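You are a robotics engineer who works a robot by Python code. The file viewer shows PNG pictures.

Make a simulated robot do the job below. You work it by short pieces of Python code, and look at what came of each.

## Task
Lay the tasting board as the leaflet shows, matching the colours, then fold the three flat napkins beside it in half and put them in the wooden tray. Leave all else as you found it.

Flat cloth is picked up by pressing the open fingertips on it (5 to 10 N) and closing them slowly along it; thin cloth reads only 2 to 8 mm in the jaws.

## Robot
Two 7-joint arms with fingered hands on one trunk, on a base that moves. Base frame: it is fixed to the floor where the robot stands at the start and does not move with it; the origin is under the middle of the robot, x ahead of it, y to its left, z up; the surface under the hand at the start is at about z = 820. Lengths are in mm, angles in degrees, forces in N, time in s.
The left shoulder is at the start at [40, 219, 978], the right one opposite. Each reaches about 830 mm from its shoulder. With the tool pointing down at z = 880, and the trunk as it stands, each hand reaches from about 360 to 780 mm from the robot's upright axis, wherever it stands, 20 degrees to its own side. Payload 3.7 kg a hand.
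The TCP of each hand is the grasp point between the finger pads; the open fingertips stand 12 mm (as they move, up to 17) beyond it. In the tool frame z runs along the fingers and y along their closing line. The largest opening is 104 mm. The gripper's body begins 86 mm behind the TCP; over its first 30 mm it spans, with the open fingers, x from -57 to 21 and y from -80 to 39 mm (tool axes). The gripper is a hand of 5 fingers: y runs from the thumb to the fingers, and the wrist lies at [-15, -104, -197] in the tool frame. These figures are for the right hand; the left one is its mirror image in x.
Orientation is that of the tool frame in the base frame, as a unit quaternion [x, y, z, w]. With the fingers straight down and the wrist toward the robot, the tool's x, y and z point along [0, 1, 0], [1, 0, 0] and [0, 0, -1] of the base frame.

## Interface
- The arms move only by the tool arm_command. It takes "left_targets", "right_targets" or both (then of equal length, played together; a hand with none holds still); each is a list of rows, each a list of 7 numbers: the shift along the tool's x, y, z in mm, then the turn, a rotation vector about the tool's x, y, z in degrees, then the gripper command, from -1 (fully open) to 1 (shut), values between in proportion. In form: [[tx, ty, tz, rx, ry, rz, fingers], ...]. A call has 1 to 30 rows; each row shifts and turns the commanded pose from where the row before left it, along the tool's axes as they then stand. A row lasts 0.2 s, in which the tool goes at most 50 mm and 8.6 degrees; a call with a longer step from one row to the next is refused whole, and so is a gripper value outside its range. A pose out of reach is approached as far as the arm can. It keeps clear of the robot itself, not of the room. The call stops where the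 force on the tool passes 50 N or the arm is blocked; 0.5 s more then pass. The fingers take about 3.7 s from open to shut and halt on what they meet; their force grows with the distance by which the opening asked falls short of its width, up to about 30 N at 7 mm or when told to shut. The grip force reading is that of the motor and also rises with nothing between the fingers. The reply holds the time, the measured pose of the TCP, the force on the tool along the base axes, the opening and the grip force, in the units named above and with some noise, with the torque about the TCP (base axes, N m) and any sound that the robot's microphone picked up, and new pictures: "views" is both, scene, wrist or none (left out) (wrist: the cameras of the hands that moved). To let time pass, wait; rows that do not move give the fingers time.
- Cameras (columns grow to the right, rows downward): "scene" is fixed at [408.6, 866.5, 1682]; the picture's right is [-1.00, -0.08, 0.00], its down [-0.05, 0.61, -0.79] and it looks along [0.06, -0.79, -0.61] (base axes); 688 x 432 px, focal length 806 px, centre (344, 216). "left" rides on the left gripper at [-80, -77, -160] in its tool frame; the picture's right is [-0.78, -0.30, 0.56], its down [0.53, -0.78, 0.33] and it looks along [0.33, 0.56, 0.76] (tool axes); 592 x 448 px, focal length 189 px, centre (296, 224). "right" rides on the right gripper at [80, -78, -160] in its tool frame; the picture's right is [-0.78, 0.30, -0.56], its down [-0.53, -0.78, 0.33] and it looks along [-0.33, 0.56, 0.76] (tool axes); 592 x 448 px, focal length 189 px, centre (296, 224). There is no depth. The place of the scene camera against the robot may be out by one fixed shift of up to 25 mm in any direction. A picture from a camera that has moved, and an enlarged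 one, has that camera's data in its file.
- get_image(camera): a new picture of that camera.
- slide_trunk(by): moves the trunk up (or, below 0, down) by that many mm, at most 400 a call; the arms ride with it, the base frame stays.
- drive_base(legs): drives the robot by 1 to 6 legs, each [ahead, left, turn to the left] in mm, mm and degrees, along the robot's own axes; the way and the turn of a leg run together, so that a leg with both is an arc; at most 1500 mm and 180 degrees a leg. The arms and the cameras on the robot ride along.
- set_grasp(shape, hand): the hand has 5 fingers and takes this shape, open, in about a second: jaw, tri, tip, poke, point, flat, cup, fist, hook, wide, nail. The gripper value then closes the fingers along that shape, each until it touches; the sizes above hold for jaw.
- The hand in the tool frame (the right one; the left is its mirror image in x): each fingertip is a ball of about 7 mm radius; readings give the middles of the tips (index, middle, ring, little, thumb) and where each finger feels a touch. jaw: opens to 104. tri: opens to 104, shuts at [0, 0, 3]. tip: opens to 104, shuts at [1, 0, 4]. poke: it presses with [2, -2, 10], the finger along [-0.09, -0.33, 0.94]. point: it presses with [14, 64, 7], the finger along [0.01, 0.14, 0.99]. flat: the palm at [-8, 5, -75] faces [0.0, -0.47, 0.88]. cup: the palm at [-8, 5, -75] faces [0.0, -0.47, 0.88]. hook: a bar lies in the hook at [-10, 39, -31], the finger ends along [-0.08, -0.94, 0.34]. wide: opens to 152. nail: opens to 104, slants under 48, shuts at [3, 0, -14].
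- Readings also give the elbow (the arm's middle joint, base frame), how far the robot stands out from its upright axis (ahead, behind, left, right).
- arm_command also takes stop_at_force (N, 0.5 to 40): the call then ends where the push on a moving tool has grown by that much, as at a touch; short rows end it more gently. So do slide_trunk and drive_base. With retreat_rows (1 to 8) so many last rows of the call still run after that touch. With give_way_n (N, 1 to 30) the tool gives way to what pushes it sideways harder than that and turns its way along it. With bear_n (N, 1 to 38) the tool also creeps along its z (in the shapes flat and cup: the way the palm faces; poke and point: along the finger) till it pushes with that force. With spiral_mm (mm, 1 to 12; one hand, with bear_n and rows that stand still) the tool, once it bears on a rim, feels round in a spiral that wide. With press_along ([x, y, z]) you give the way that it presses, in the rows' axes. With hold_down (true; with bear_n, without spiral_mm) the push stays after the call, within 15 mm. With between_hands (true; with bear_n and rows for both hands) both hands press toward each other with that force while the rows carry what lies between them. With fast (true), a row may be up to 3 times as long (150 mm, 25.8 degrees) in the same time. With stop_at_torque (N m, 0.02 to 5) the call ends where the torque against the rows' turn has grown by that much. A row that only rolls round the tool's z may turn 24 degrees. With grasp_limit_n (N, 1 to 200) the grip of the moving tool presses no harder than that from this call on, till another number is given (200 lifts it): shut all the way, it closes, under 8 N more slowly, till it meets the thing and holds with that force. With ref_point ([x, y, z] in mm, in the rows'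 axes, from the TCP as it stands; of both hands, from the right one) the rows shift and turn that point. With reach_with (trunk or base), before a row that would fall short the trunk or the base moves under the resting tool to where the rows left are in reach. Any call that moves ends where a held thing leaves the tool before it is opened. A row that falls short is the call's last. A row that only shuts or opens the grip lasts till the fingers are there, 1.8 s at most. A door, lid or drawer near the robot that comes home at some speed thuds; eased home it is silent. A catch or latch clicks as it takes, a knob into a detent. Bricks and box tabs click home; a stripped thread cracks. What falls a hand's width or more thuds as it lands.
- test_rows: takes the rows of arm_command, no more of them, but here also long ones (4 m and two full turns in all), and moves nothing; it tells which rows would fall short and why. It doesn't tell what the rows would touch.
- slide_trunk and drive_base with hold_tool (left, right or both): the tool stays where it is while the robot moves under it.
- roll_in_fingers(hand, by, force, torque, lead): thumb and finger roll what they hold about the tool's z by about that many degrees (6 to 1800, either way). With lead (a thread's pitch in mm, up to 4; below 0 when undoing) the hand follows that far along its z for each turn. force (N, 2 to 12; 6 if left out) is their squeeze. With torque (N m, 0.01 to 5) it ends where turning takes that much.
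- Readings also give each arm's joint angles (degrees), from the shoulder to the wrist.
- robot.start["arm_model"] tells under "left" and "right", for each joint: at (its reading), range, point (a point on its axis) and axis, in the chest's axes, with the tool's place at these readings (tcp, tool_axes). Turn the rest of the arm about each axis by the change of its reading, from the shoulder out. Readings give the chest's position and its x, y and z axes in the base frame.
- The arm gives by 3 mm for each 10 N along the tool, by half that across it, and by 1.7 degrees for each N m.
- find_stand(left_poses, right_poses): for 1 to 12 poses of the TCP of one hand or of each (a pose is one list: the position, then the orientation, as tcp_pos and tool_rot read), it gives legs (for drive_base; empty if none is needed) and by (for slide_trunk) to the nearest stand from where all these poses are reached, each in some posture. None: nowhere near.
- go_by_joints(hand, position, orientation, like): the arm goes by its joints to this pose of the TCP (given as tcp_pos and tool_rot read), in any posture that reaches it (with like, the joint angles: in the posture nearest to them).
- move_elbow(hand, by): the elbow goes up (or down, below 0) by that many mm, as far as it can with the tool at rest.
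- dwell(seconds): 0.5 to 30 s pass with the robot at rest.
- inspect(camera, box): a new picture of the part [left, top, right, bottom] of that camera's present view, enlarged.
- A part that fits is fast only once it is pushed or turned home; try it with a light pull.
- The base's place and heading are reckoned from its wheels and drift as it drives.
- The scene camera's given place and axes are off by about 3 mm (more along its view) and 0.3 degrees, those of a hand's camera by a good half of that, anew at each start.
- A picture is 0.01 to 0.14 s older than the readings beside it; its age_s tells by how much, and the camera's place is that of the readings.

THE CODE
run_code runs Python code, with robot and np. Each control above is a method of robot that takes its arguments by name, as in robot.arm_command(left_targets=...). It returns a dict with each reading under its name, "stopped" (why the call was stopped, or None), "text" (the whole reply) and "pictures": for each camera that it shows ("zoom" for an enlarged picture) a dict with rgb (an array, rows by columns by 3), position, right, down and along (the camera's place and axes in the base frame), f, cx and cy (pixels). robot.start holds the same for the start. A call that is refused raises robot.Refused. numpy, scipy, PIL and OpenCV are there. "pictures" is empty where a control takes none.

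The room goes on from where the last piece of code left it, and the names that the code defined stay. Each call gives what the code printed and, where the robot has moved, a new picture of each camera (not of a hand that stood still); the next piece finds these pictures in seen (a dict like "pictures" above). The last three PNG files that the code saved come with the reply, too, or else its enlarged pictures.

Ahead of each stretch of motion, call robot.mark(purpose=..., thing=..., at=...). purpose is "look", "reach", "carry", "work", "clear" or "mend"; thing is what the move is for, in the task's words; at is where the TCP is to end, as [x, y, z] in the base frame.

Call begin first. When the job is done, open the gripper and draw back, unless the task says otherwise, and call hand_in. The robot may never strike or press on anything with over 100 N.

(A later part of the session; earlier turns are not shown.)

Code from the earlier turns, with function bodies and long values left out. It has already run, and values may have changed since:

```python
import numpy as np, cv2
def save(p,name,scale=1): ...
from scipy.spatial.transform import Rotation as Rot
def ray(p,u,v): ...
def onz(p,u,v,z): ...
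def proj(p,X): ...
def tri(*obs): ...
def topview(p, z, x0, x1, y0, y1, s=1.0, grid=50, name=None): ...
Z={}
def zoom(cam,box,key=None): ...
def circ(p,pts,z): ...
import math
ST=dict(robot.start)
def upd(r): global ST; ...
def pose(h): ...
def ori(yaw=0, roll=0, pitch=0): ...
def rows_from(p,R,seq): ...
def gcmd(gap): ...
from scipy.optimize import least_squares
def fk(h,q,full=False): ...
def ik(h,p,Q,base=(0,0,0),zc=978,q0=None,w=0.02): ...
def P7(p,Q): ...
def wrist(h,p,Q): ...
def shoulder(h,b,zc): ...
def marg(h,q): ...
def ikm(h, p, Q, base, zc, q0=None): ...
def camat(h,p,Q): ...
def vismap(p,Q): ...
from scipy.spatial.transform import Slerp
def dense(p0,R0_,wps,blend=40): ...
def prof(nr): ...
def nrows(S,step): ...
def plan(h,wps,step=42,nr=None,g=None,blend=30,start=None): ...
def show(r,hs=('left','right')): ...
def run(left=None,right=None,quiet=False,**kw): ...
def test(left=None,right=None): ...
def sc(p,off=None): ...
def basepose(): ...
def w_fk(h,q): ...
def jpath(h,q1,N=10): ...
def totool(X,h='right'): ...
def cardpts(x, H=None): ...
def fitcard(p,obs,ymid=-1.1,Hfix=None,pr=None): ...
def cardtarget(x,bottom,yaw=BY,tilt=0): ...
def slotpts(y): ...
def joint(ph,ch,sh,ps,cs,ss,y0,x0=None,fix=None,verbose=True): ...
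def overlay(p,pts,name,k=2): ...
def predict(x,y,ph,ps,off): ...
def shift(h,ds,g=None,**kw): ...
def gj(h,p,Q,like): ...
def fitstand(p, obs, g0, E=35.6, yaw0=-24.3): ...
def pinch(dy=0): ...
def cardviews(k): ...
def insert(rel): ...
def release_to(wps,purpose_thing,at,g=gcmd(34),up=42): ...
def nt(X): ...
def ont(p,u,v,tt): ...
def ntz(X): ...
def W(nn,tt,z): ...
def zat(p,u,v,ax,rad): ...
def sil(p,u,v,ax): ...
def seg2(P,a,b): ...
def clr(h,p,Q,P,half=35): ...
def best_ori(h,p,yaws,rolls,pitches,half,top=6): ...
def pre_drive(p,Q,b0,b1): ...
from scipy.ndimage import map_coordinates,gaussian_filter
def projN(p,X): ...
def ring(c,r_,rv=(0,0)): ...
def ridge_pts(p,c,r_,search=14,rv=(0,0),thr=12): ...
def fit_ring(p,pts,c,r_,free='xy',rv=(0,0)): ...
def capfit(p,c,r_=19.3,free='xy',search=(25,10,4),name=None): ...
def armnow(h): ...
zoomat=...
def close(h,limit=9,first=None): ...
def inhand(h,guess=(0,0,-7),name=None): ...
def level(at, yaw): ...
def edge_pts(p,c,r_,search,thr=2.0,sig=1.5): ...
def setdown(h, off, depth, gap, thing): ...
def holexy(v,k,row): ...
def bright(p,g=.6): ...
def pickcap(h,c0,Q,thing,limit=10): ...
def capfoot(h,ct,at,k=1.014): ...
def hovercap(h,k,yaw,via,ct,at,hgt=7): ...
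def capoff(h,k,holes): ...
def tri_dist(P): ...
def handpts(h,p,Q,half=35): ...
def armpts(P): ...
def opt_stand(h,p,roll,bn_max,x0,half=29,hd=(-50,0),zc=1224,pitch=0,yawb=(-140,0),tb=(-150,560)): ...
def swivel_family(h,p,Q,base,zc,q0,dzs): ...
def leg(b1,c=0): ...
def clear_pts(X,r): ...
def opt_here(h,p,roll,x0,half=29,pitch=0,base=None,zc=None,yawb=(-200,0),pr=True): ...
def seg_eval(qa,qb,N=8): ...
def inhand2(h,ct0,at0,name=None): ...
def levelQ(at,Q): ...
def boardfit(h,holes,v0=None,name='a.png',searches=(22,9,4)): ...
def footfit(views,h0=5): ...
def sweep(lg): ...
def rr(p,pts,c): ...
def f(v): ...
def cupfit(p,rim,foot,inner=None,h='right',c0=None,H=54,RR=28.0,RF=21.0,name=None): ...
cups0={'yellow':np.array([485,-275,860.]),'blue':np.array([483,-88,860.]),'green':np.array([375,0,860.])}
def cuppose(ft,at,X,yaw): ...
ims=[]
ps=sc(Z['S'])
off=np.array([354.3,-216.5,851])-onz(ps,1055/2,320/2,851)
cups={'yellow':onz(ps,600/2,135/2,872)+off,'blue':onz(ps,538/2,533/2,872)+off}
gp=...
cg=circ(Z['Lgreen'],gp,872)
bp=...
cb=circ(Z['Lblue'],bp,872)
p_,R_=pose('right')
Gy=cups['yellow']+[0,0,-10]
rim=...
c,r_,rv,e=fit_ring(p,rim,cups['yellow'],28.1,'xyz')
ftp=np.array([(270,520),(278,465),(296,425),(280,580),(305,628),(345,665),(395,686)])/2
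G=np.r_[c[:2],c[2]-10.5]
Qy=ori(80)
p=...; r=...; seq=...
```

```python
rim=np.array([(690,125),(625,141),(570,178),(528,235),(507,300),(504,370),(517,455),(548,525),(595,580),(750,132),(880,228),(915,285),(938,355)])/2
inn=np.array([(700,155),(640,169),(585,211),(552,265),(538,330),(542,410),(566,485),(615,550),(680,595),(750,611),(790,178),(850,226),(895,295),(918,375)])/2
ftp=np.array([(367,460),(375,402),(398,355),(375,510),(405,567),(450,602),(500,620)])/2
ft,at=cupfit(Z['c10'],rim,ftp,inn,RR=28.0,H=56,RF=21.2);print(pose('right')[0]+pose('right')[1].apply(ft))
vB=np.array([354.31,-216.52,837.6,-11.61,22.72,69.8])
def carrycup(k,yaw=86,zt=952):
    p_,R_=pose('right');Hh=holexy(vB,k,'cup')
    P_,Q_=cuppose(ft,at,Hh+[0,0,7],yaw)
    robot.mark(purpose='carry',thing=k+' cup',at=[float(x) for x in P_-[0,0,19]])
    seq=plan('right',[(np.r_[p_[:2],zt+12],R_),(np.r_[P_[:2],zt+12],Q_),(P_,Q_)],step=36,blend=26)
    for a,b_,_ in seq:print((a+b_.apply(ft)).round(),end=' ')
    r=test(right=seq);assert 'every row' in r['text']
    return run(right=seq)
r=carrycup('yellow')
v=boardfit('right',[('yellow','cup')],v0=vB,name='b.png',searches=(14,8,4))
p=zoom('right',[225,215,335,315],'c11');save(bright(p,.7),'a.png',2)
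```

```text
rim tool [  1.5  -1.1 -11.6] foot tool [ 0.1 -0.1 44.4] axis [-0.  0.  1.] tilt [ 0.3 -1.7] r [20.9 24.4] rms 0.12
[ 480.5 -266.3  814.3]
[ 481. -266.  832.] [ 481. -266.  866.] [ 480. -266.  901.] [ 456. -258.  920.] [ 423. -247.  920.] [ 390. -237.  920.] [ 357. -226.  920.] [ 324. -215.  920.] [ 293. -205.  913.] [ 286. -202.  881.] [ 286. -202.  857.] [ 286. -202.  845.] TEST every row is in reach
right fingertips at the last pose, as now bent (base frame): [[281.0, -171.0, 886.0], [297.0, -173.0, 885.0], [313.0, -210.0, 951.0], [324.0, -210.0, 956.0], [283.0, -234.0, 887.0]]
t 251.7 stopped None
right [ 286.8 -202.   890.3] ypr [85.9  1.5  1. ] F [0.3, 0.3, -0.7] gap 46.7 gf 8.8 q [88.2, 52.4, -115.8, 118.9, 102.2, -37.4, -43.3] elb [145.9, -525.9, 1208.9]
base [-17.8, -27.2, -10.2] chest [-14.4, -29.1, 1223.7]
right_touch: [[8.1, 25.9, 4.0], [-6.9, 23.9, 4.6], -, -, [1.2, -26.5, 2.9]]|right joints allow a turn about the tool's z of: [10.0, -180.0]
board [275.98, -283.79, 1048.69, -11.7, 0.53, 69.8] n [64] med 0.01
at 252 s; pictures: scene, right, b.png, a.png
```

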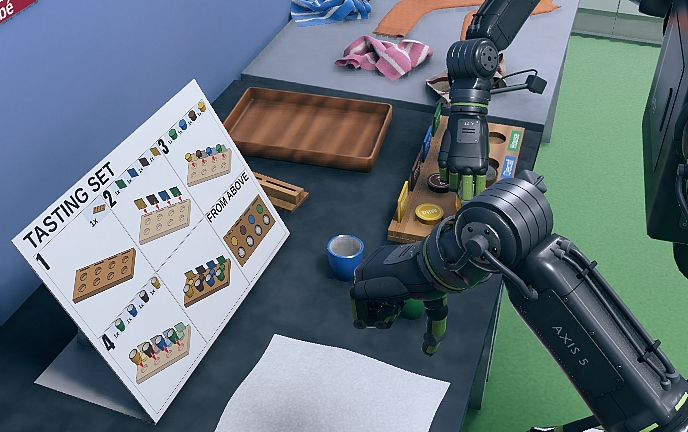

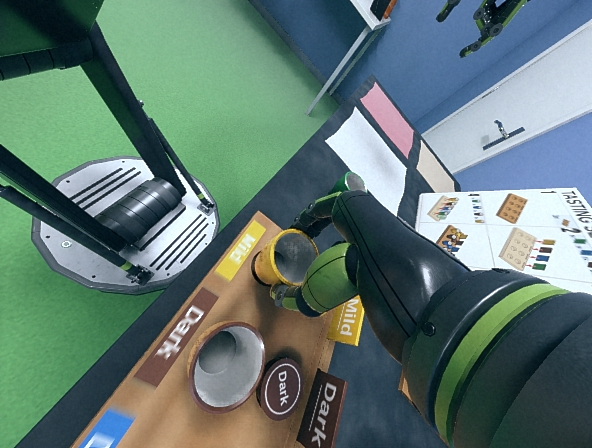

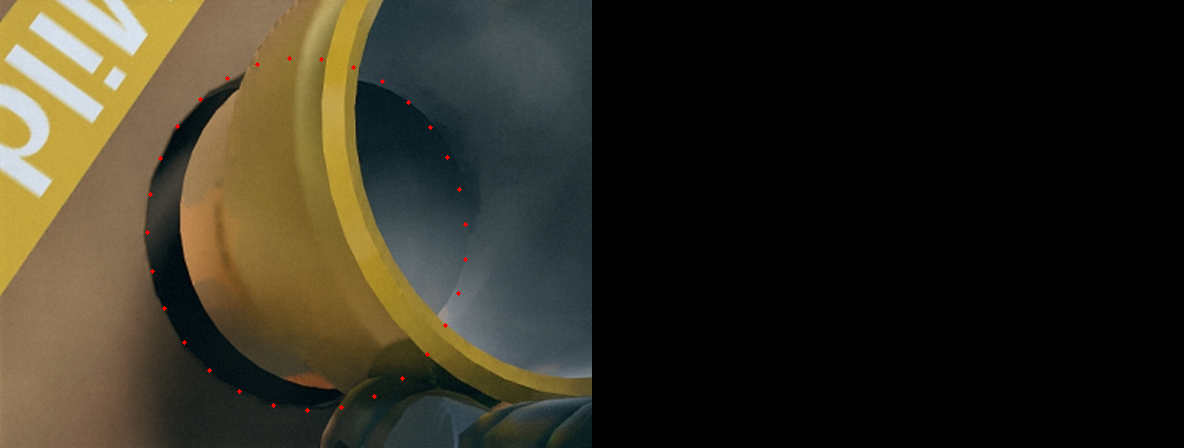

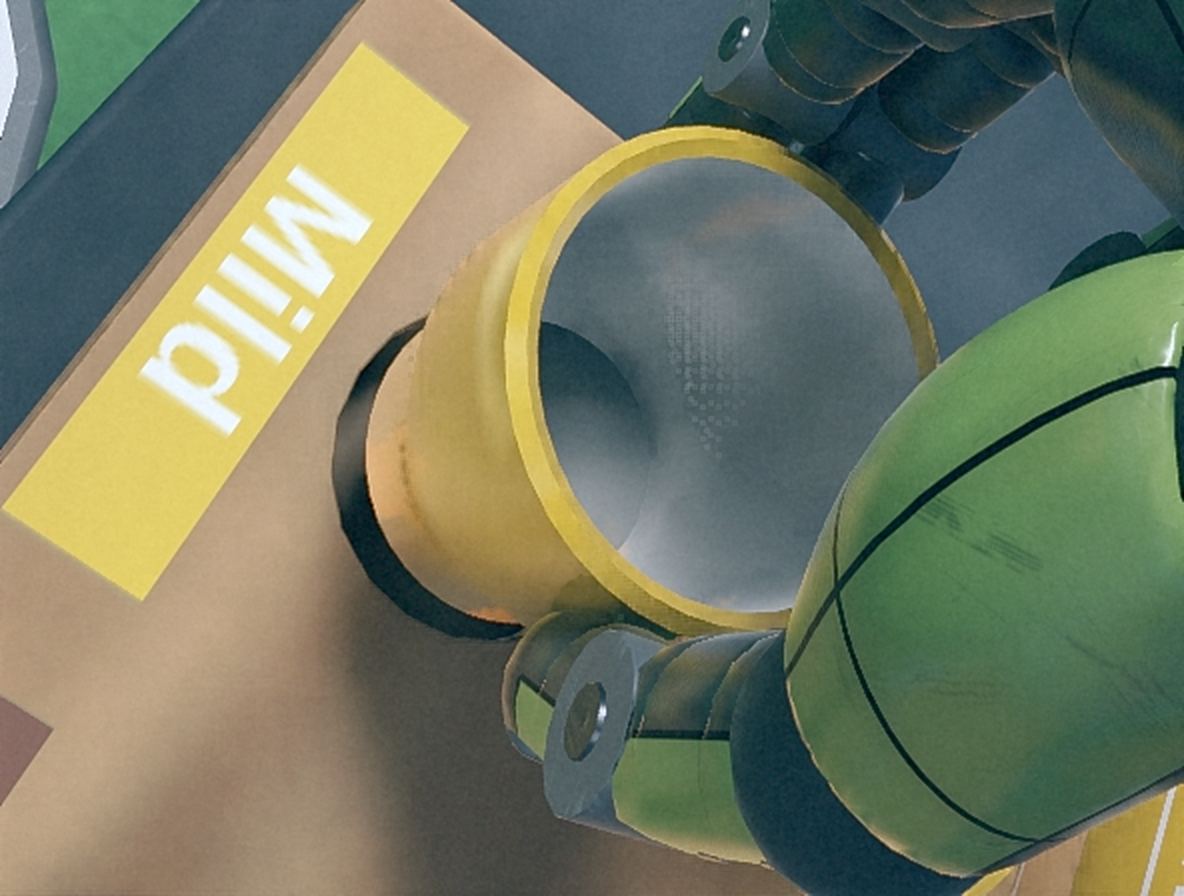

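```python
p=Z['c11']
hp=np.array([(425,317),(388,340),(357,378),(338,425),(332,475),(342,530),(368,578),(405,612),(450,636),(495,640)])/2
c,r_,rv,e=fit_ring(p,hp,holexy(vB,'yellow','cup'),22.72,'xyz');print(c,e)
for z in (836,837.6,839):
    print(z,fit_ring(p,hp,np.r_[c[:2],z],22.72,'xy')[0].round(1),circ(p,hp,z))
print('foot',pose('right')[0]+pose('right')[1].apply(ft),holexy(vB,'yellow','cup'))
```

```text
[ 286.1 -202.5  835.9] 0.05639147965656299
836 [ 286.1 -202.5  836. ] (array([ 286.1, -202.5]), np.float64(22.704417806242702), np.float64(0.08045056029109984))
837.6 [ 285.7 -202.9  837.6] (array([ 285.5, -203. ]), np.float64(22.537473557669088), np.float64(0.07985901205365664))
839 [ 285.3 -203.2  839. ] (array([ 285. , -203.5]), np.float64(22.391397340162815), np.float64(0.07934140734591835))
foot [ 285.5 -202.8  845.9] [ 285.9 -202.5  837.6]
at 252 s; pictures: none, as the robot has not moved
```

```python
def lower(dx,dy,d=23,k=''):
    rows=[[dx*.7,dy*.7,-2],[dx*.3,dy*.3,-2.5]]+[[0,0,-2.5]]*int(math.ceil((d-4.5)/2.5))
    r=shift('right',rows,stop_at_force=3);F=pose('right')[0]+pose('right')[1].apply(ft);print('foot',F);return r,F
r,F=lower(.3,.1,24)
p=zoom('right',[225,215,335,315],'c12');save(bright(p,.7),'a.png',2)
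```

```text
t 254.1 stopped stopped in row 9 (right hand): the force on the tool changed by as much as was asked; the commanded pose now lies on the row's line, as far along as the tool got
right [ 287.1 -201.8  871.9] ypr [86.   1.6  1. ] F [-0.4, -0.8, 0.8] gap 46.7 gf 9.3 q [85.5, 51.3, -116.1, 117.0, 101.0, -36.0, -44.3] elb [149.9, -523.0, 1198.8]
base [-17.8, -27.2, -10.2] chest [-14.4, -29.3, 1223.7]
right_touch: [[7.4, 25.1, 4.1], [-7.9, 24.0, 4.5], -, -, [1.9, -28.5, 3.1]]|right joints allow a turn about the tool's z of: [10.0, -180.0]
foot [ 285.7 -202.6  827.5]
at 254 s; pictures: scene, right, a.png
```

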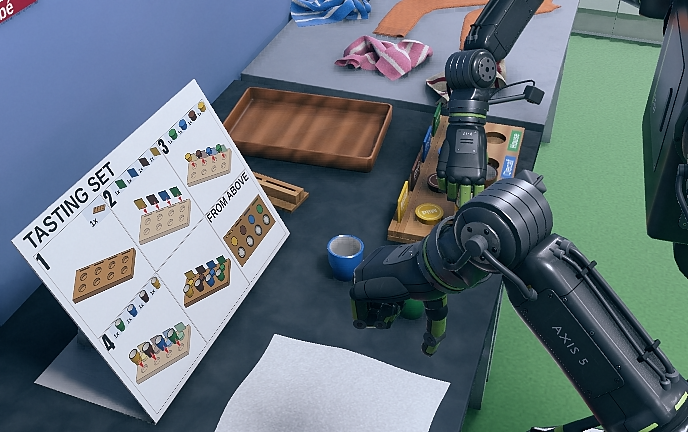

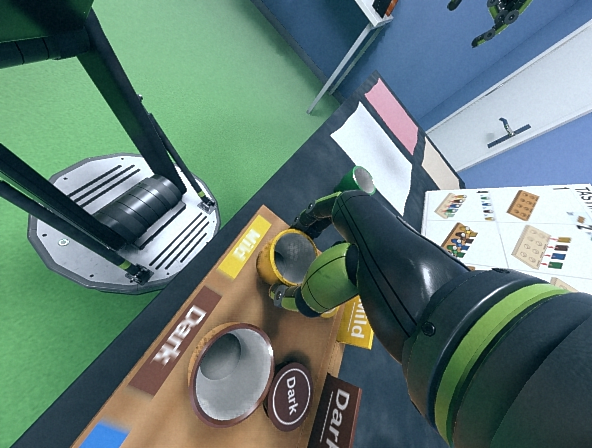

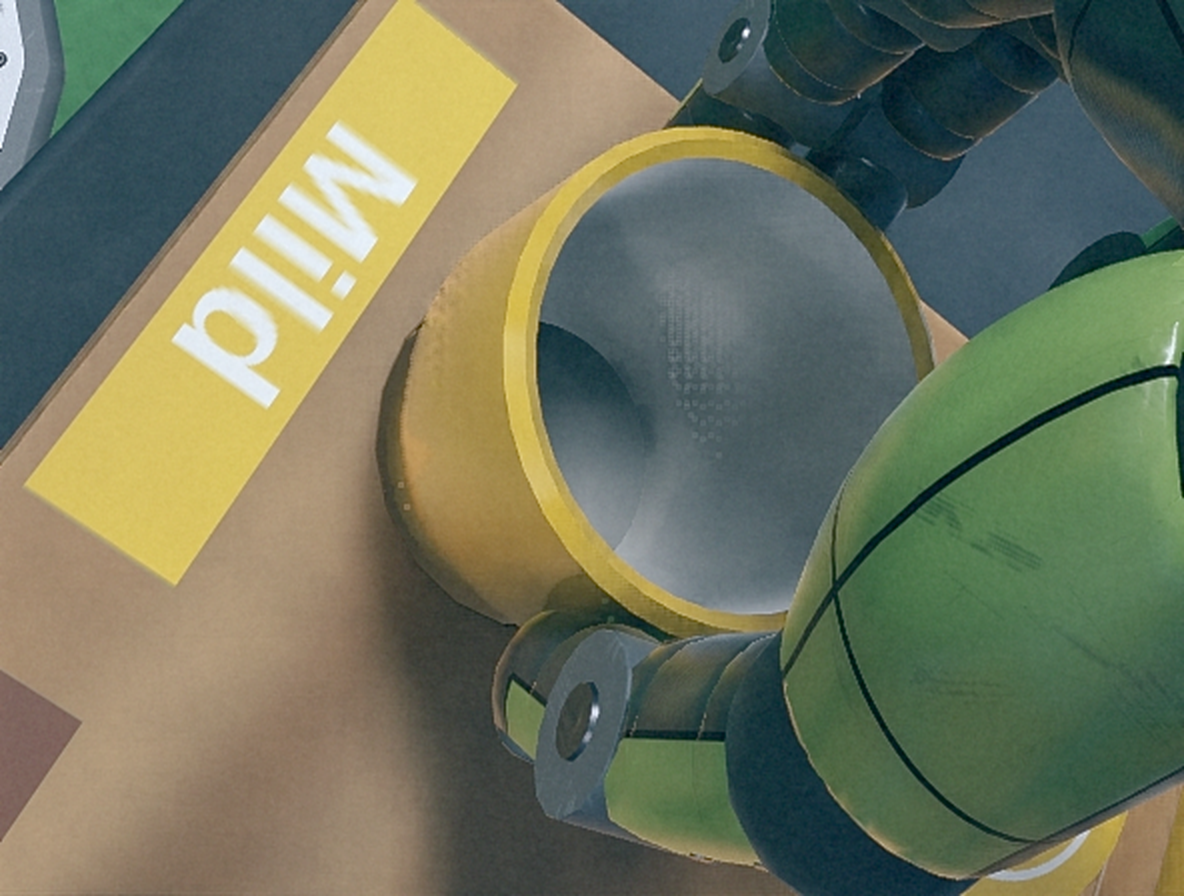

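```python
def nextcup(done,k,X,yaw=80):
    p_,R_=pose('right')
    robot.mark(purpose='clear',thing=done+' cup',at=[float(x) for x in p_+[0,0,55]])
    r=shift('right',[[0,0,0]],g=gcmd(69))
    p_,R_=pose('right');Qy=ori(yaw);Gy=np.array(X)+[0,0,-10]
    robot.mark(purpose='reach',thing=k+' cup',at=[float(x) for x in Gy])
    u=(Gy-p_)[:2];u/=np.linalg.norm(u)
    seq=plan('right',[(p_+[0,0,56],R_),(np.r_[Gy[:2]-30*u,932],Qy),(Gy+[0,0,42],Qy)],step=38,g=gcmd(71),blend=20)
    r=test(right=seq);assert 'every row' in r['text']
    r=run(right=seq)
    p=zoomat('right',np.array(X)-[0,0,15],55,'c9');save(bright(p,.7),'a.png',2)
nextcup('yellow','blue',[484.5,-89,870.5])
```

```text
t 255.6 stopped None
right [ 287.5 -202.   871.9] ypr [85.9  1.3  1. ] F [0.0, 0.2, 0.3] gap 69.9 gf 0.0 q [85.5, 51.4, -116.0, 117.0, 101.1, -36.0, -44.4] elb [149.0, -522.8, 1198.8]
base [-17.8, -27.2, -10.2] chest [-14.3, -29.1, 1223.7]
left_mean force: [-0.46, -0.08, -0.12]|right_mean force: [-0.2, -0.15, 0.33]|right joints allow a turn about the tool's z of: [10.0, -180.0]
TEST every row is in reach
right fingertips at the last pose, as now bent (base frame): [[482.0, -46.0, 898.0], [500.0, -48.0, 898.0], [508.0, -100.0, 958.0], [518.0, -103.0, 964.0], [477.0, -131.0, 899.0]]
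t 257.9 stopped None
right [484.2 -88.  902.8] ypr [80.2  0.3 -0.3] F [0.0, 0.3, 0.1] gap 71.6 gf 0.0 q [82.9, 18.1, -102.2, 73.6, 115.8, -45.7, -48.9] elb [270.2, -386.0, 1181.2]
base [-17.8, -27.2, -10.2] chest [-13.2, -28.3, 1222.7]
right joints allow a turn about the tool's z of: [20.0, -60.0]
at 258 s; pictures: scene, right, a.png
```

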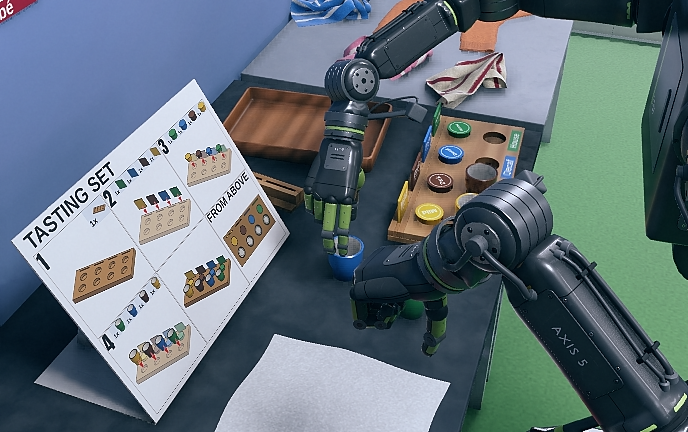

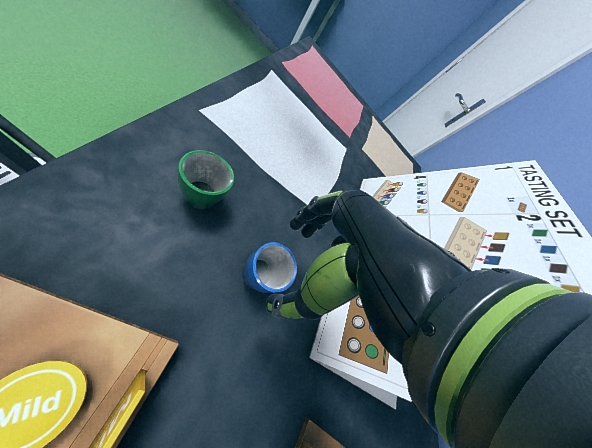

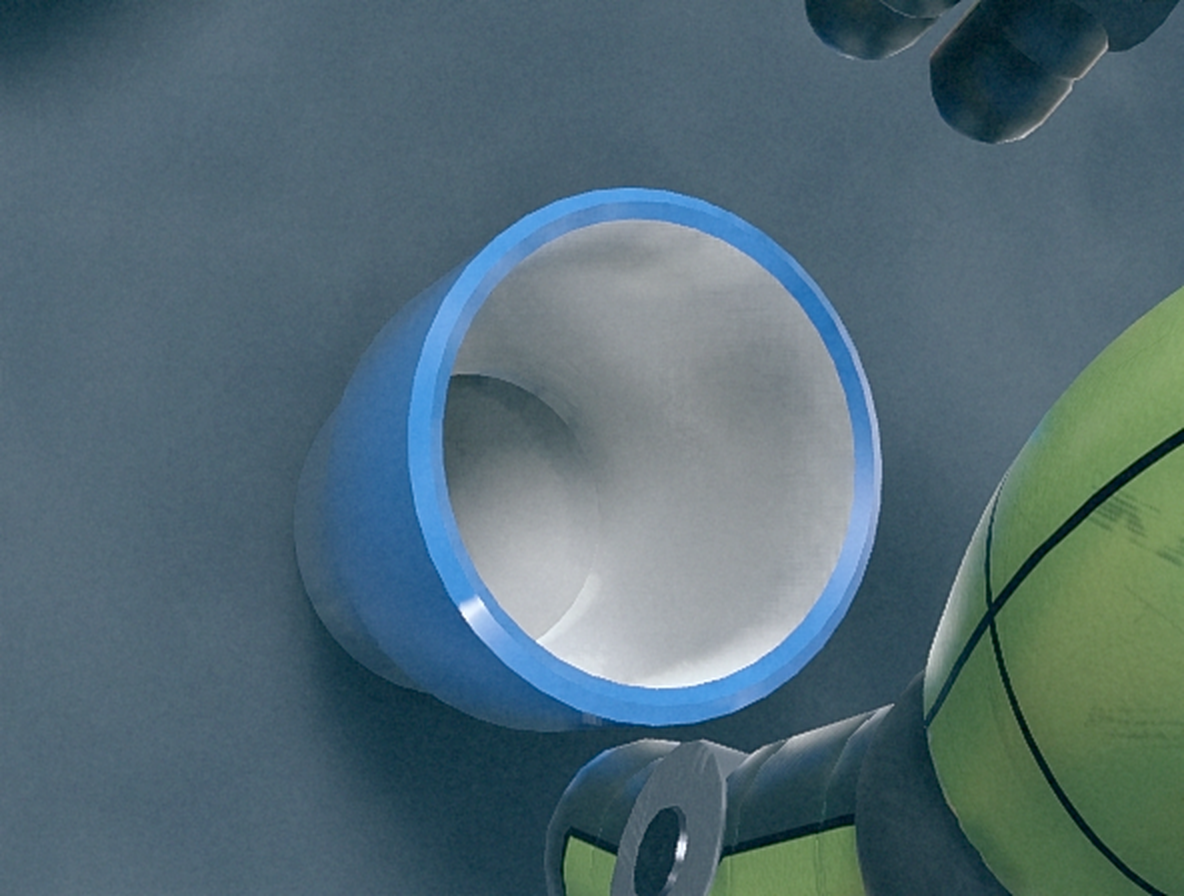

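```python
p=Z['c9']
rim=np.array([(630,187),(545,205),(478,252),(430,330),(408,430),(420,530),(465,622),(545,693),(650,725),(750,706),(825,645),(870,550),(882,465),(862,365),(805,272),(720,207)])/2
c,r_,rv,e=fit_ring(p,rim,np.array([484.5,-89,870.5]),28.1,'xyz');print(c,e, circ(p,rim,870.5))
pg=zoomat('right',np.array([380,-13,865]),45,'cg');save(bright(pg,.7),'b.png',2)
def grabcup(k,c,yaw=80):
    G=np.r_[c[:2],c[2]-10.5];Qy=ori(yaw)
    assert np.linalg.norm((G-pose('right')[0])[:2])<12
    robot.mark(purpose='reach',thing=k+' cup',at=[float(x) for x in G])
    seq=plan('right',[(G+[0,0,27],Qy),(G,Qy)],step=14,blend=8)
    r=run(right=seq)
    r=close('right',9)
    p=zoom('right',[225,215,335,315],'c10');save(bright(p,.7),'a.png',2)
grabcup('blue',c)
```

```text
[484.1 -90.2 871.1] 0.07667074812657404 (array([484.5, -90. ]), np.float64(28.190985065637747), np.float64(0.10840216080142634))
t 259.2 stopped None
right [484.5 -90.6 860.7] ypr [79.8 -0.   0.2] F [0.1, 0.0, 0.1] gap 71.6 gf 0.0 q [79.0, 16.5, -103.9, 69.7, 115.6, -42.9, -52.1] elb [270.0, -376.8, 1158.9]
base [-17.8, -27.2, -10.2] chest [-13.2, -28.4, 1222.8]
right joints allow a turn about the tool's z of: [20.0, -50.0]
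t 261.1 stopped None
right [484.4 -90.3 860. ] ypr [79.8 -0.   0.2] F [-0.6, 0.1, 0.3] gap 46.7 gf 9.3 q [78.9, 16.5, -104.0, 69.7, 115.6, -42.9, -52.1] elb [270.0, -376.8, 1158.9]
base [-17.8, -27.2, -10.2] chest [-13.2, -28.3, 1222.8]
left_mean force: [-0.62, -0.09, -0.26]|right_mean force: [-0.05, 0.24, 0.14]|right_touch: [[8.4, 25.5, 4.1], [-7.7, 24.3, 4.7], -, -, [0.9, -28.8, 3.3]]|right joints allow a turn about the tool's z of: [20.0, -50.0]
[[9.1, 29.7, 3.7], [-9.2, 28.0, 3.7], [-25.5, -6.9, -61.8], [-36.2, -6.7, -67.4], [-0.5, -32.4, 2.9]]
at 261 s; pictures: scene, right, b.png, a.png
```

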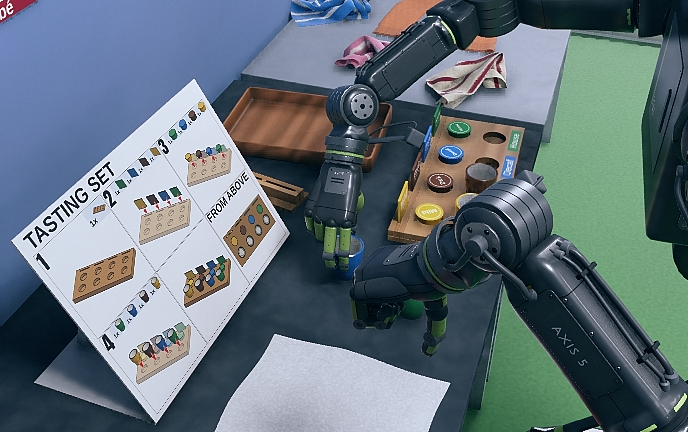

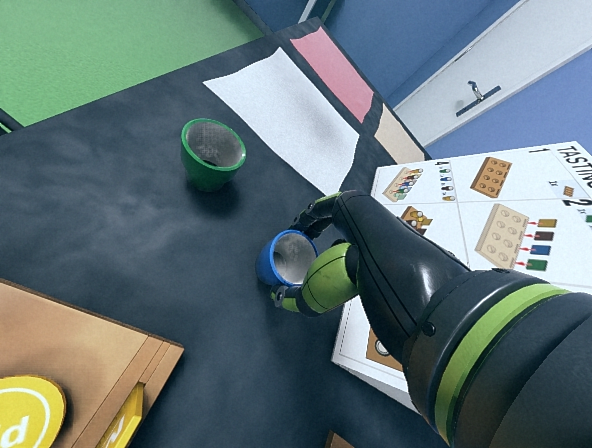

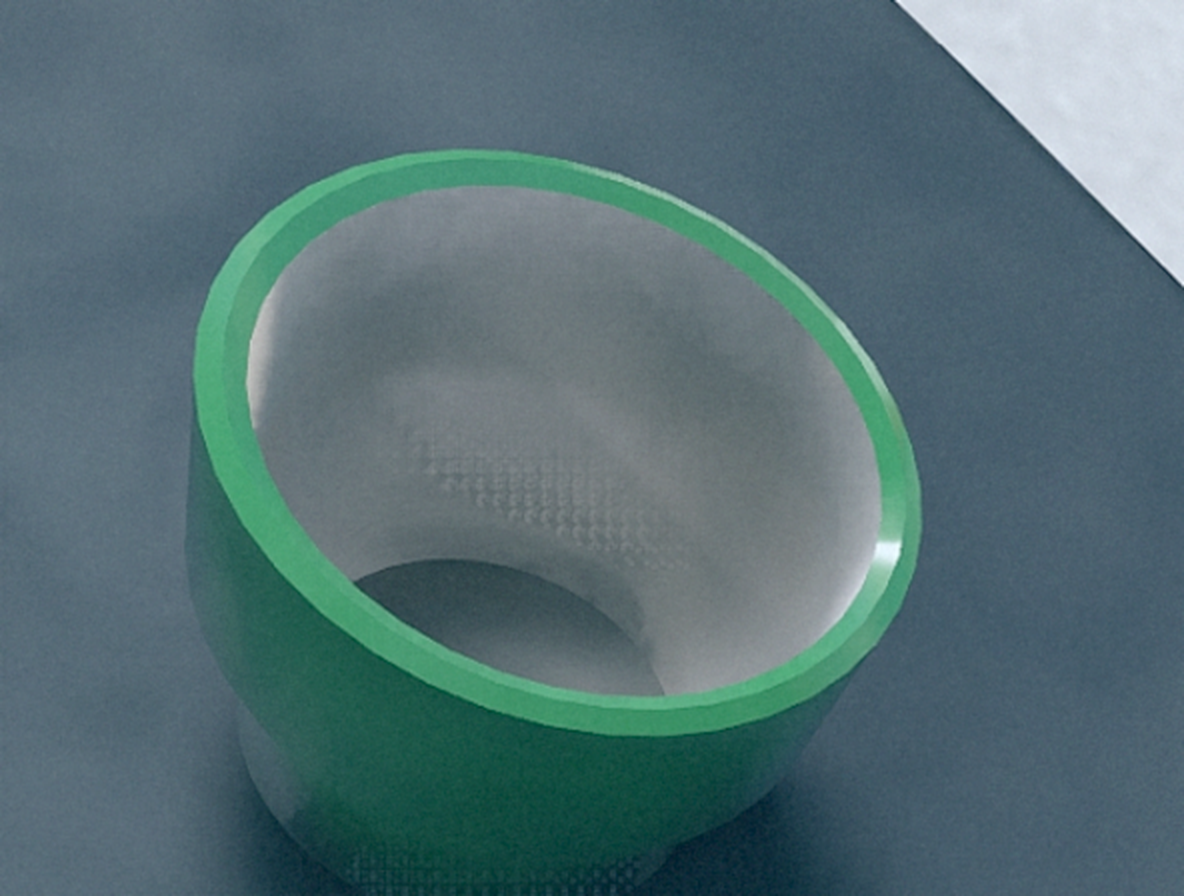

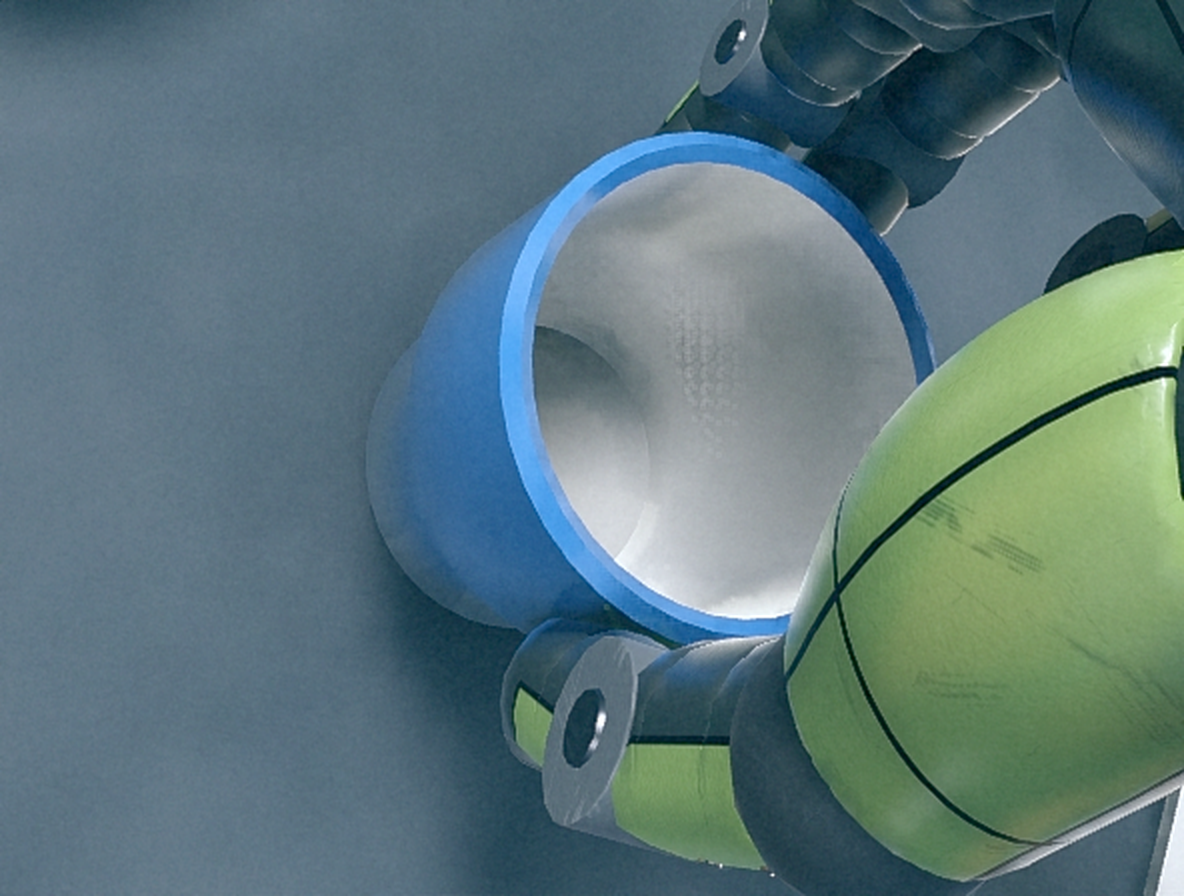

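```python
gp=np.array([(470,149),(360,165),(270,212),(212,287),(194,370),(213,465),(275,567),(380,660),(500,714),(640,737),(770,717),(875,648),(920,520),(895,395),(815,288),(720,218),(600,168)])/2
cg=fit_ring(Z['cg'],gp,np.array([380,-13,871.]),28.1,'xyz');print(cg,circ(Z['cg'],gp,871))
rim=np.array([(690,131),(625,146),(565,185),(524,243),(503,310),(500,375),(512,460),(545,535),(592,588),(755,141),(880,235),(913,295),(935,365)])/2
inn=np.array([(700,161),(640,175),(583,217),(548,272),(534,335),(538,415),(562,492),(612,558),(678,603),(750,619),(790,186),(848,235),(892,302),(916,385)])/2
ftp=np.array([(366,465),(374,408),(398,360),(375,518),(405,575),(450,610),(500,628)])/2
ft,at=cupfit(Z['c10'],rim,ftp,inn,RR=28.0,H=56,RF=21.2);print(pose('right')[0]+pose('right')[1].apply(ft))
r=carrycup('blue',yaw=82)
v=boardfit('right',[('green','cup'),('blue','cup')],v0=vB,name='b.png',searches=(14,8,4))
p=zoom('right',[225,215,335,315],'c11');save(bright(p,.7),'a.png',2)
```

```text
(array([379.3, -14.6, 869.2]), 28.1, (0, 0), 0.11702211615368441) (array([379.4, -15.8]), np.float64(27.865017623824706), np.float64(0.15143402745435444))
rim tool [  1.3  -1.5 -10.7] foot tool [-0.4 -0.7 45.3] axis [-0.  0.  1.] tilt [ 0.2 -1.8] r [20.9 24.4] rms 0.15
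[484.6 -91.3 814.7]
[485. -91. 832.] [485. -91. 867.] [484. -92. 901.] [ 468. -112.  919.] [ 446. -139.  919.] [ 425. -167.  919.] [ 403. -194.  919.] [ 381. -221.  919.] [ 360. -248.  919.] [ 338. -275.  919.] [ 317. -302.  919.] [ 295. -329.  919.] [ 273. -356.  919.] [ 253. -382.  913.] [ 248. -389.  881.] [ 248. -389.  857.] [ 248. -389.  845.] TEST every row is in reach
right fingertips at the last pose, as now bent (base frame): [[244.0, -357.0, 885.0], [262.0, -361.0, 884.0], [275.0, -398.0, 949.0], [286.0, -399.0, 955.0], [244.0, -421.0, 886.0]]
t 265.7 stopped None
right [ 249.6 -387.8  889.3] ypr [82.   1.6  0.7] F [0.0, -0.1, -0.6] gap 45.5 gf 9.4 q [81.7, 80.3, -107.4, 109.3, 119.5, -55.4, -80.5] elb [-1.0, -570.0, 1208.1]
base [-17.8, -27.2, -10.2] chest [-15.0, -29.9, 1223.9]
right_touch: [[7.3, 24.7, 4.4], [-7.1, 22.3, 4.0], -, -, [1.1, -28.0, 2.6]]|right joints allow a turn about the tool's z of: [50.0, -150.0]
board [353.26, -216.95, 837.25, -11.66, 22.72, 69.8] n [90, 55] med 0.08
at 266 s; pictures: scene, right, b.png, a.png
```

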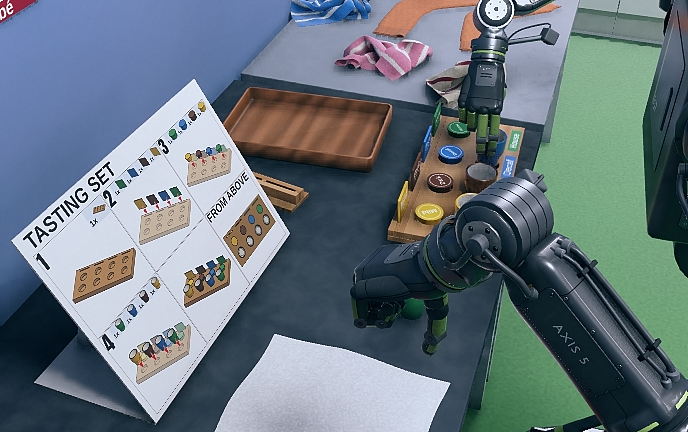

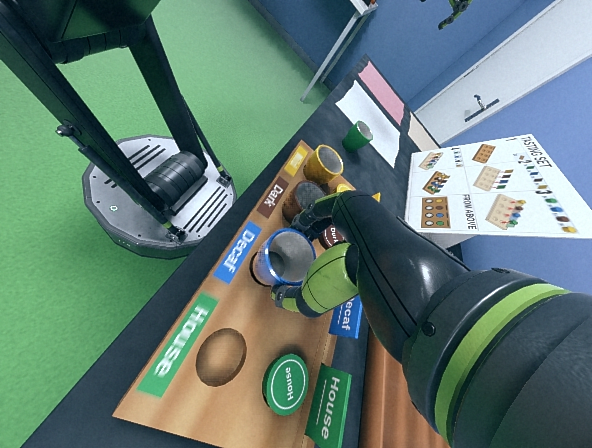

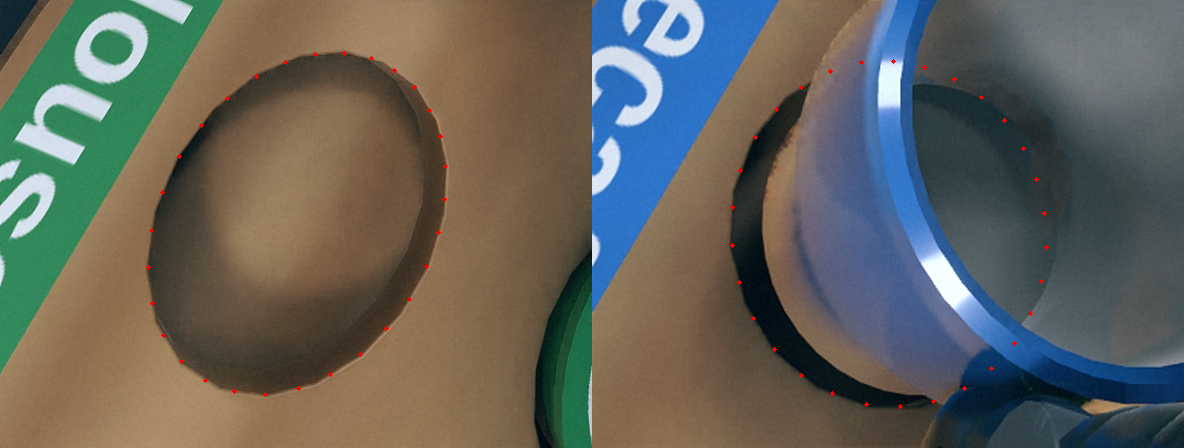

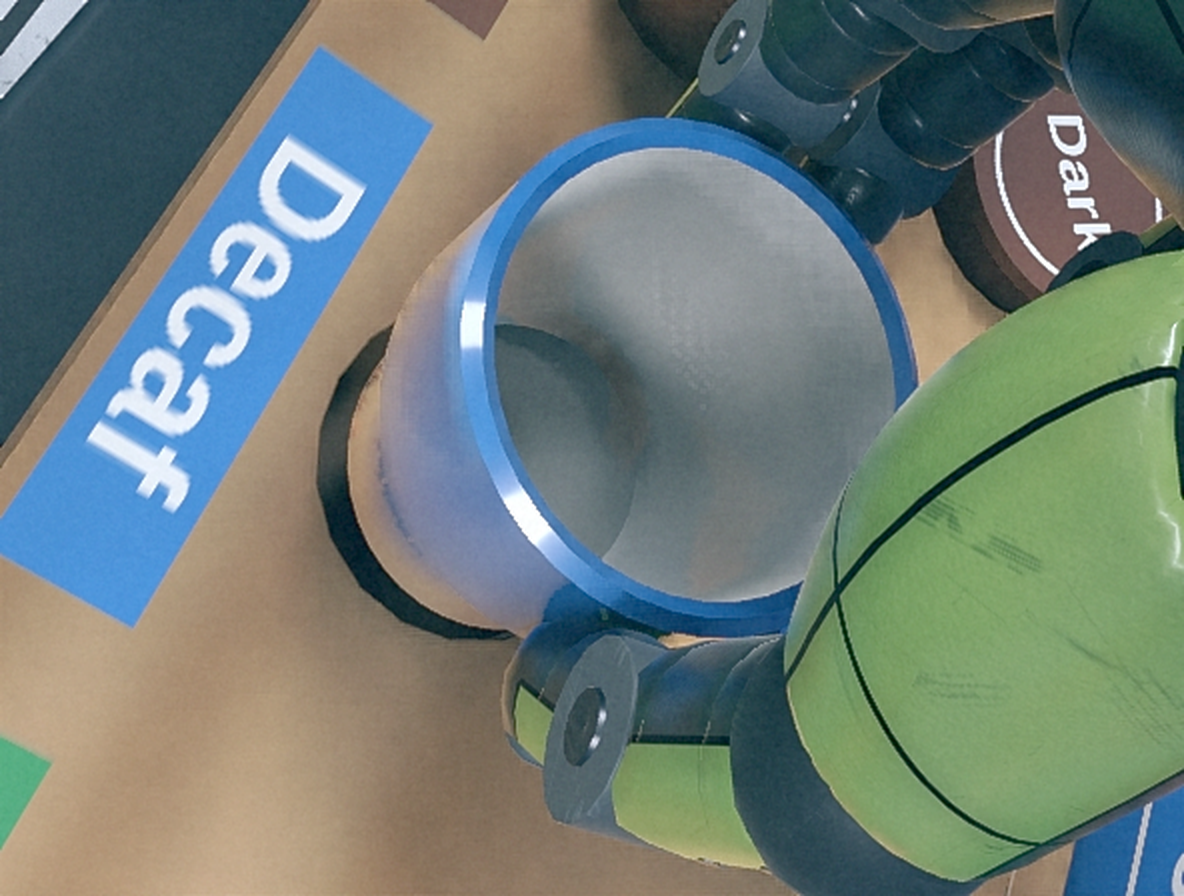

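```python
rim=np.array([(655,117),(590,131),(530,169),(488,225),(465,290),(460,360),(472,450),(505,525),(555,585),(725,127),(850,217),(893,280),(917,370)])/2
inn=np.array([(670,147),(605,161),(548,202),(511,260),(496,325),(499,400),(524,478),(575,543),(645,589),(720,603),(790,591),(760,172),(820,220),(868,288),(895,390)])/2
ftp=np.array([(347,470),(354,415),(376,370),(356,522),(385,578),(430,614),(480,630)])/2
ft,at=cupfit(Z['c11'],rim,ftp,inn,RR=28.0,H=56,RF=21.0,name='a.png');print(pose('right')[0]+pose('right')[1].apply(ft),holexy(v,'blue','cup'),ST['right_fingertips'])
```

```text
rim tool [  6.1  -3.1 -12.5] foot tool [ 2.3 -3.  43.3] axis [-0.1  0.   1. ] tilt [-0.9 -2.3] r [20.6 24.2] rms 0.22
[ 245.7 -390.8  846.1] [ 246.5 -388.9  837.2] [[9.1, 29.7, 3.7], [-8.7, 27.2, 4.8], [-25.2, -4.9, -64.5], [-37.1, -6.6, -70.7], [-0.5, -32.4, 2.9]]
at 266 s; pictures: a.png
```

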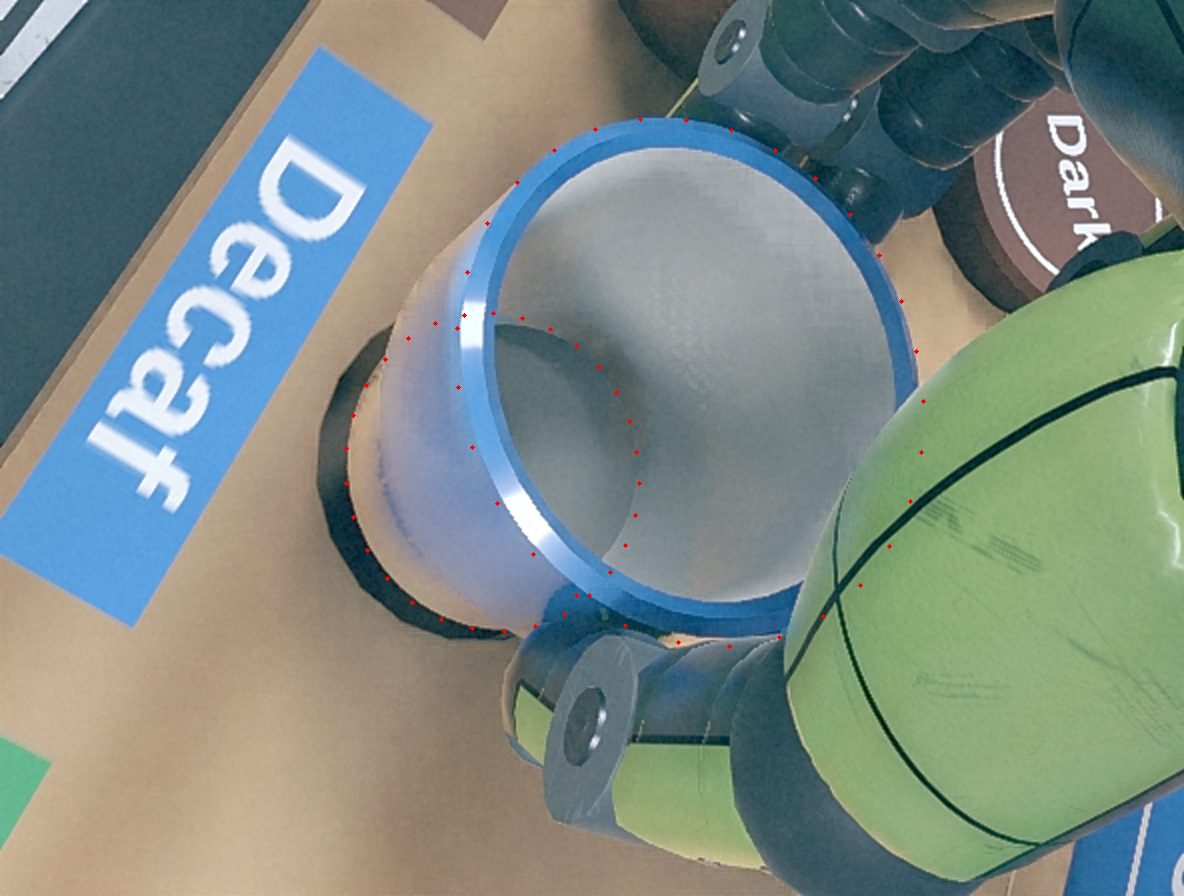

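```python
def cedge(p,c,r_,rv,search,thr=4):
    L=cv2.cvtColor(p['rgb'],cv2.COLOR_RGB2LAB).astype(float);L=np.stack([gaussian_filter(L[...,i],1.0) for i in range(3)],-1)*[.5,1,1]
    U=projN(p,ring(c,r_,rv));T=np.roll(U,-1,0)-np.roll(U,1,0);N=np.c_[T[:,1],-T[:,0]];N/=np.linalg.norm(N,axis=1)[:,None]
    ss=np.arange(-search,search+.1,.25);out=[]
    for u,nn in zip(U,N):
        f=lambda o:np.stack([map_coordinates(L[...,i],[u[1]-.5+nn[1]*(ss+o),u[0]-.5+nn[0]*(ss+o)],order=1,mode='nearest') for i in range(3)],1)
        g=np.linalg.norm(f(1)-f(-1),axis=1);i=np.argmax(g)
        if g[i]>thr and 0<i<len(ss)-1:out.append(u+nn*ss[i])
    return np.array(out).reshape(-1,2)
def cupauto(p,ft,at,name='a.png',searches=(5,3,2),H=56,RR=28.05,RI=24.5,RF=21.05,fz=None):
    p_,R_=pose('right');ax=-R_.apply(at);c=p_+R_.apply(ft)+H*ax
    v=np.r_[c,np.degrees([-ax[1],ax[0]])]
    def geo(v):return v[:3],Rot.from_rotvec(np.radians([v[3],v[4],0])).apply([0,0,1])
    def res(pts,c,ax,r_):
        D=p['along']+np.outer((pts[:,0]-p['cx'])/p['f'],p['right'])+np.outer((pts[:,1]-p['cy'])/p['f'],p['down'])
        s=((c-p['position'])@ax)/(D@ax);return np.linalg.norm(p['position']+D*s[:,None]-c,axis=1)-r_
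    for se in searches:
        c,ax=geo(v);A=cedge(p,c,RR,v[3:5],se);B=cedge(p,c,RI,v[3:5],se);C=cedge(p,c-H*ax,RF,v[3:5],se,2.5)
        cc=projN(p,(c-H*ax)[None])[0];d=C-cc;ang=np.degrees(np.arctan2(d[:,1],d[:,0]))%360;C=C[(ang>105)&(ang<205)]
        def f(v):
            c,ax=geo(v);e=[res(A,c,ax,RR),res(B,c,ax,RI),2*res(C,c-H*ax,ax,RF)]
            if fz is not None:e.append([(totool(c-H*ax)[2]-fz)*1.0])
            return np.concatenate(e)
        s=least_squares(f,v,loss='cauchy',f_scale=.15);v=s.x
    c,ax=geo(v);ft=totool(c-H*ax);at=R_.inv().apply(-ax)
    print('foot tool',ft.round(1),'world',(c-H*ax).round(1),'tilt',v[3:5].round(1),'n',len(A),len(B),len(C),'med',np.median(np.abs(s.fun)).round(2))
    overlay(dict(p,rgb=bright(p,.7)),list(ring(c,RR,v[3:5])[::3])+list(ring(c,RI,v[3:5])[::3])+list(ring(c-H*ax,RF,v[3:5])[::3]),name)
    return ft,at
ft,at=cupauto(Z['c11'],ft,at);print(holexy(v,'blue','cup'))
```

```text
foot tool [ 1.3 -1.6 45.5] world [ 246.8 -389.6  843.9] tilt [-1.  -2.3] n 68 77 24 med 0.05
[ 246.5 -388.9  837.2]
at 266 s; pictures: a.png
```

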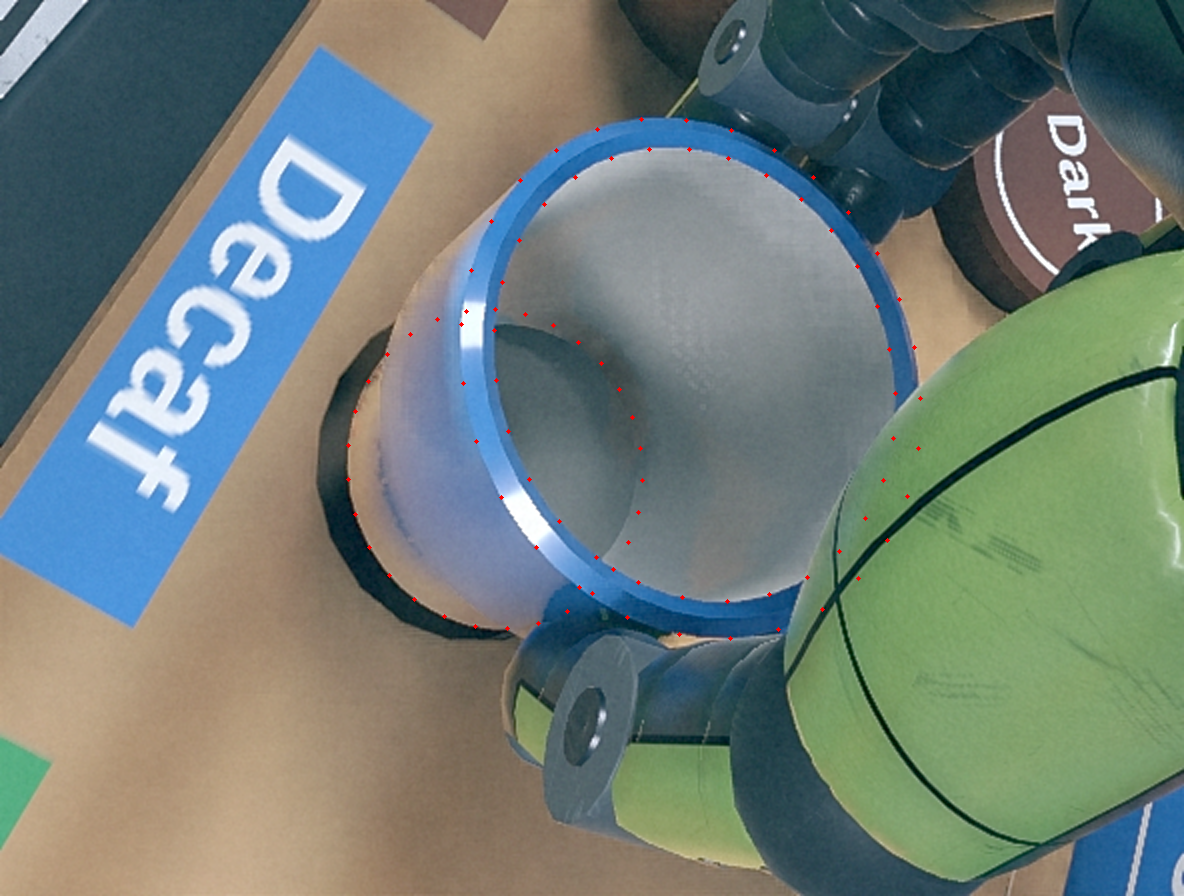

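```python
def lower2(Hh,zend=822):
    p_,R_=pose('right');F0=p_+R_.apply(ft);Q=levelQ(at,R_);seq=[]
    zs=np.r_[F0[2]-1.5,F0[2]-3.5,np.arange(F0[2]-6,zend-2,-2.5)]
    for i,z in enumerate(zs):
        a=min(1,(i+1)/2);Qa=Slerp([0,1],Rot.concatenate([R_,Q]))(a);Fa=np.r_[F0[:2]*(1-a)+np.array(Hh[:2])*a,z];seq.append((Fa-Qa.apply(ft),Qa,1))
    r=run(right=seq,stop_at_force=3);F=pose('right')[0]+pose('right')[1].apply(ft);print('foot',F)
    p=zoom('right',[225,215,335,315],'c12');save(bright(p,.7),'a.png',2);return r,F
r,F=lower2(holexy(v,'blue','cup'))
```

```text
t 268.1 stopped stopped in row 10 (right hand): the force on the tool changed by as much as was asked; the commanded pose now lies on the row's line, as far along as the tool got
right [ 251.2 -388.1  871.8] ypr [82.   4.1 -0.1] F [-0.3, 0.3, 0.6] gap 45.5 gf 9.8 q [80.6, 77.1, -109.7, 105.1, 122.4, -54.9, -83.0] elb [15.0, -567.9, 1205.1]
base [-17.8, -27.2, -10.2] chest [-14.9, -29.8, 1225.5]
right_touch: [[8.5, 24.5, 4.4], [-6.5, 22.1, 4.5], -, -, [0.2, -28.7, 3.0]]|right joints allow a turn about the tool's z of: [50.0, -140.0]
foot [ 246.4 -389.   826.5]
at 268 s; pictures: scene, right, a.png
```

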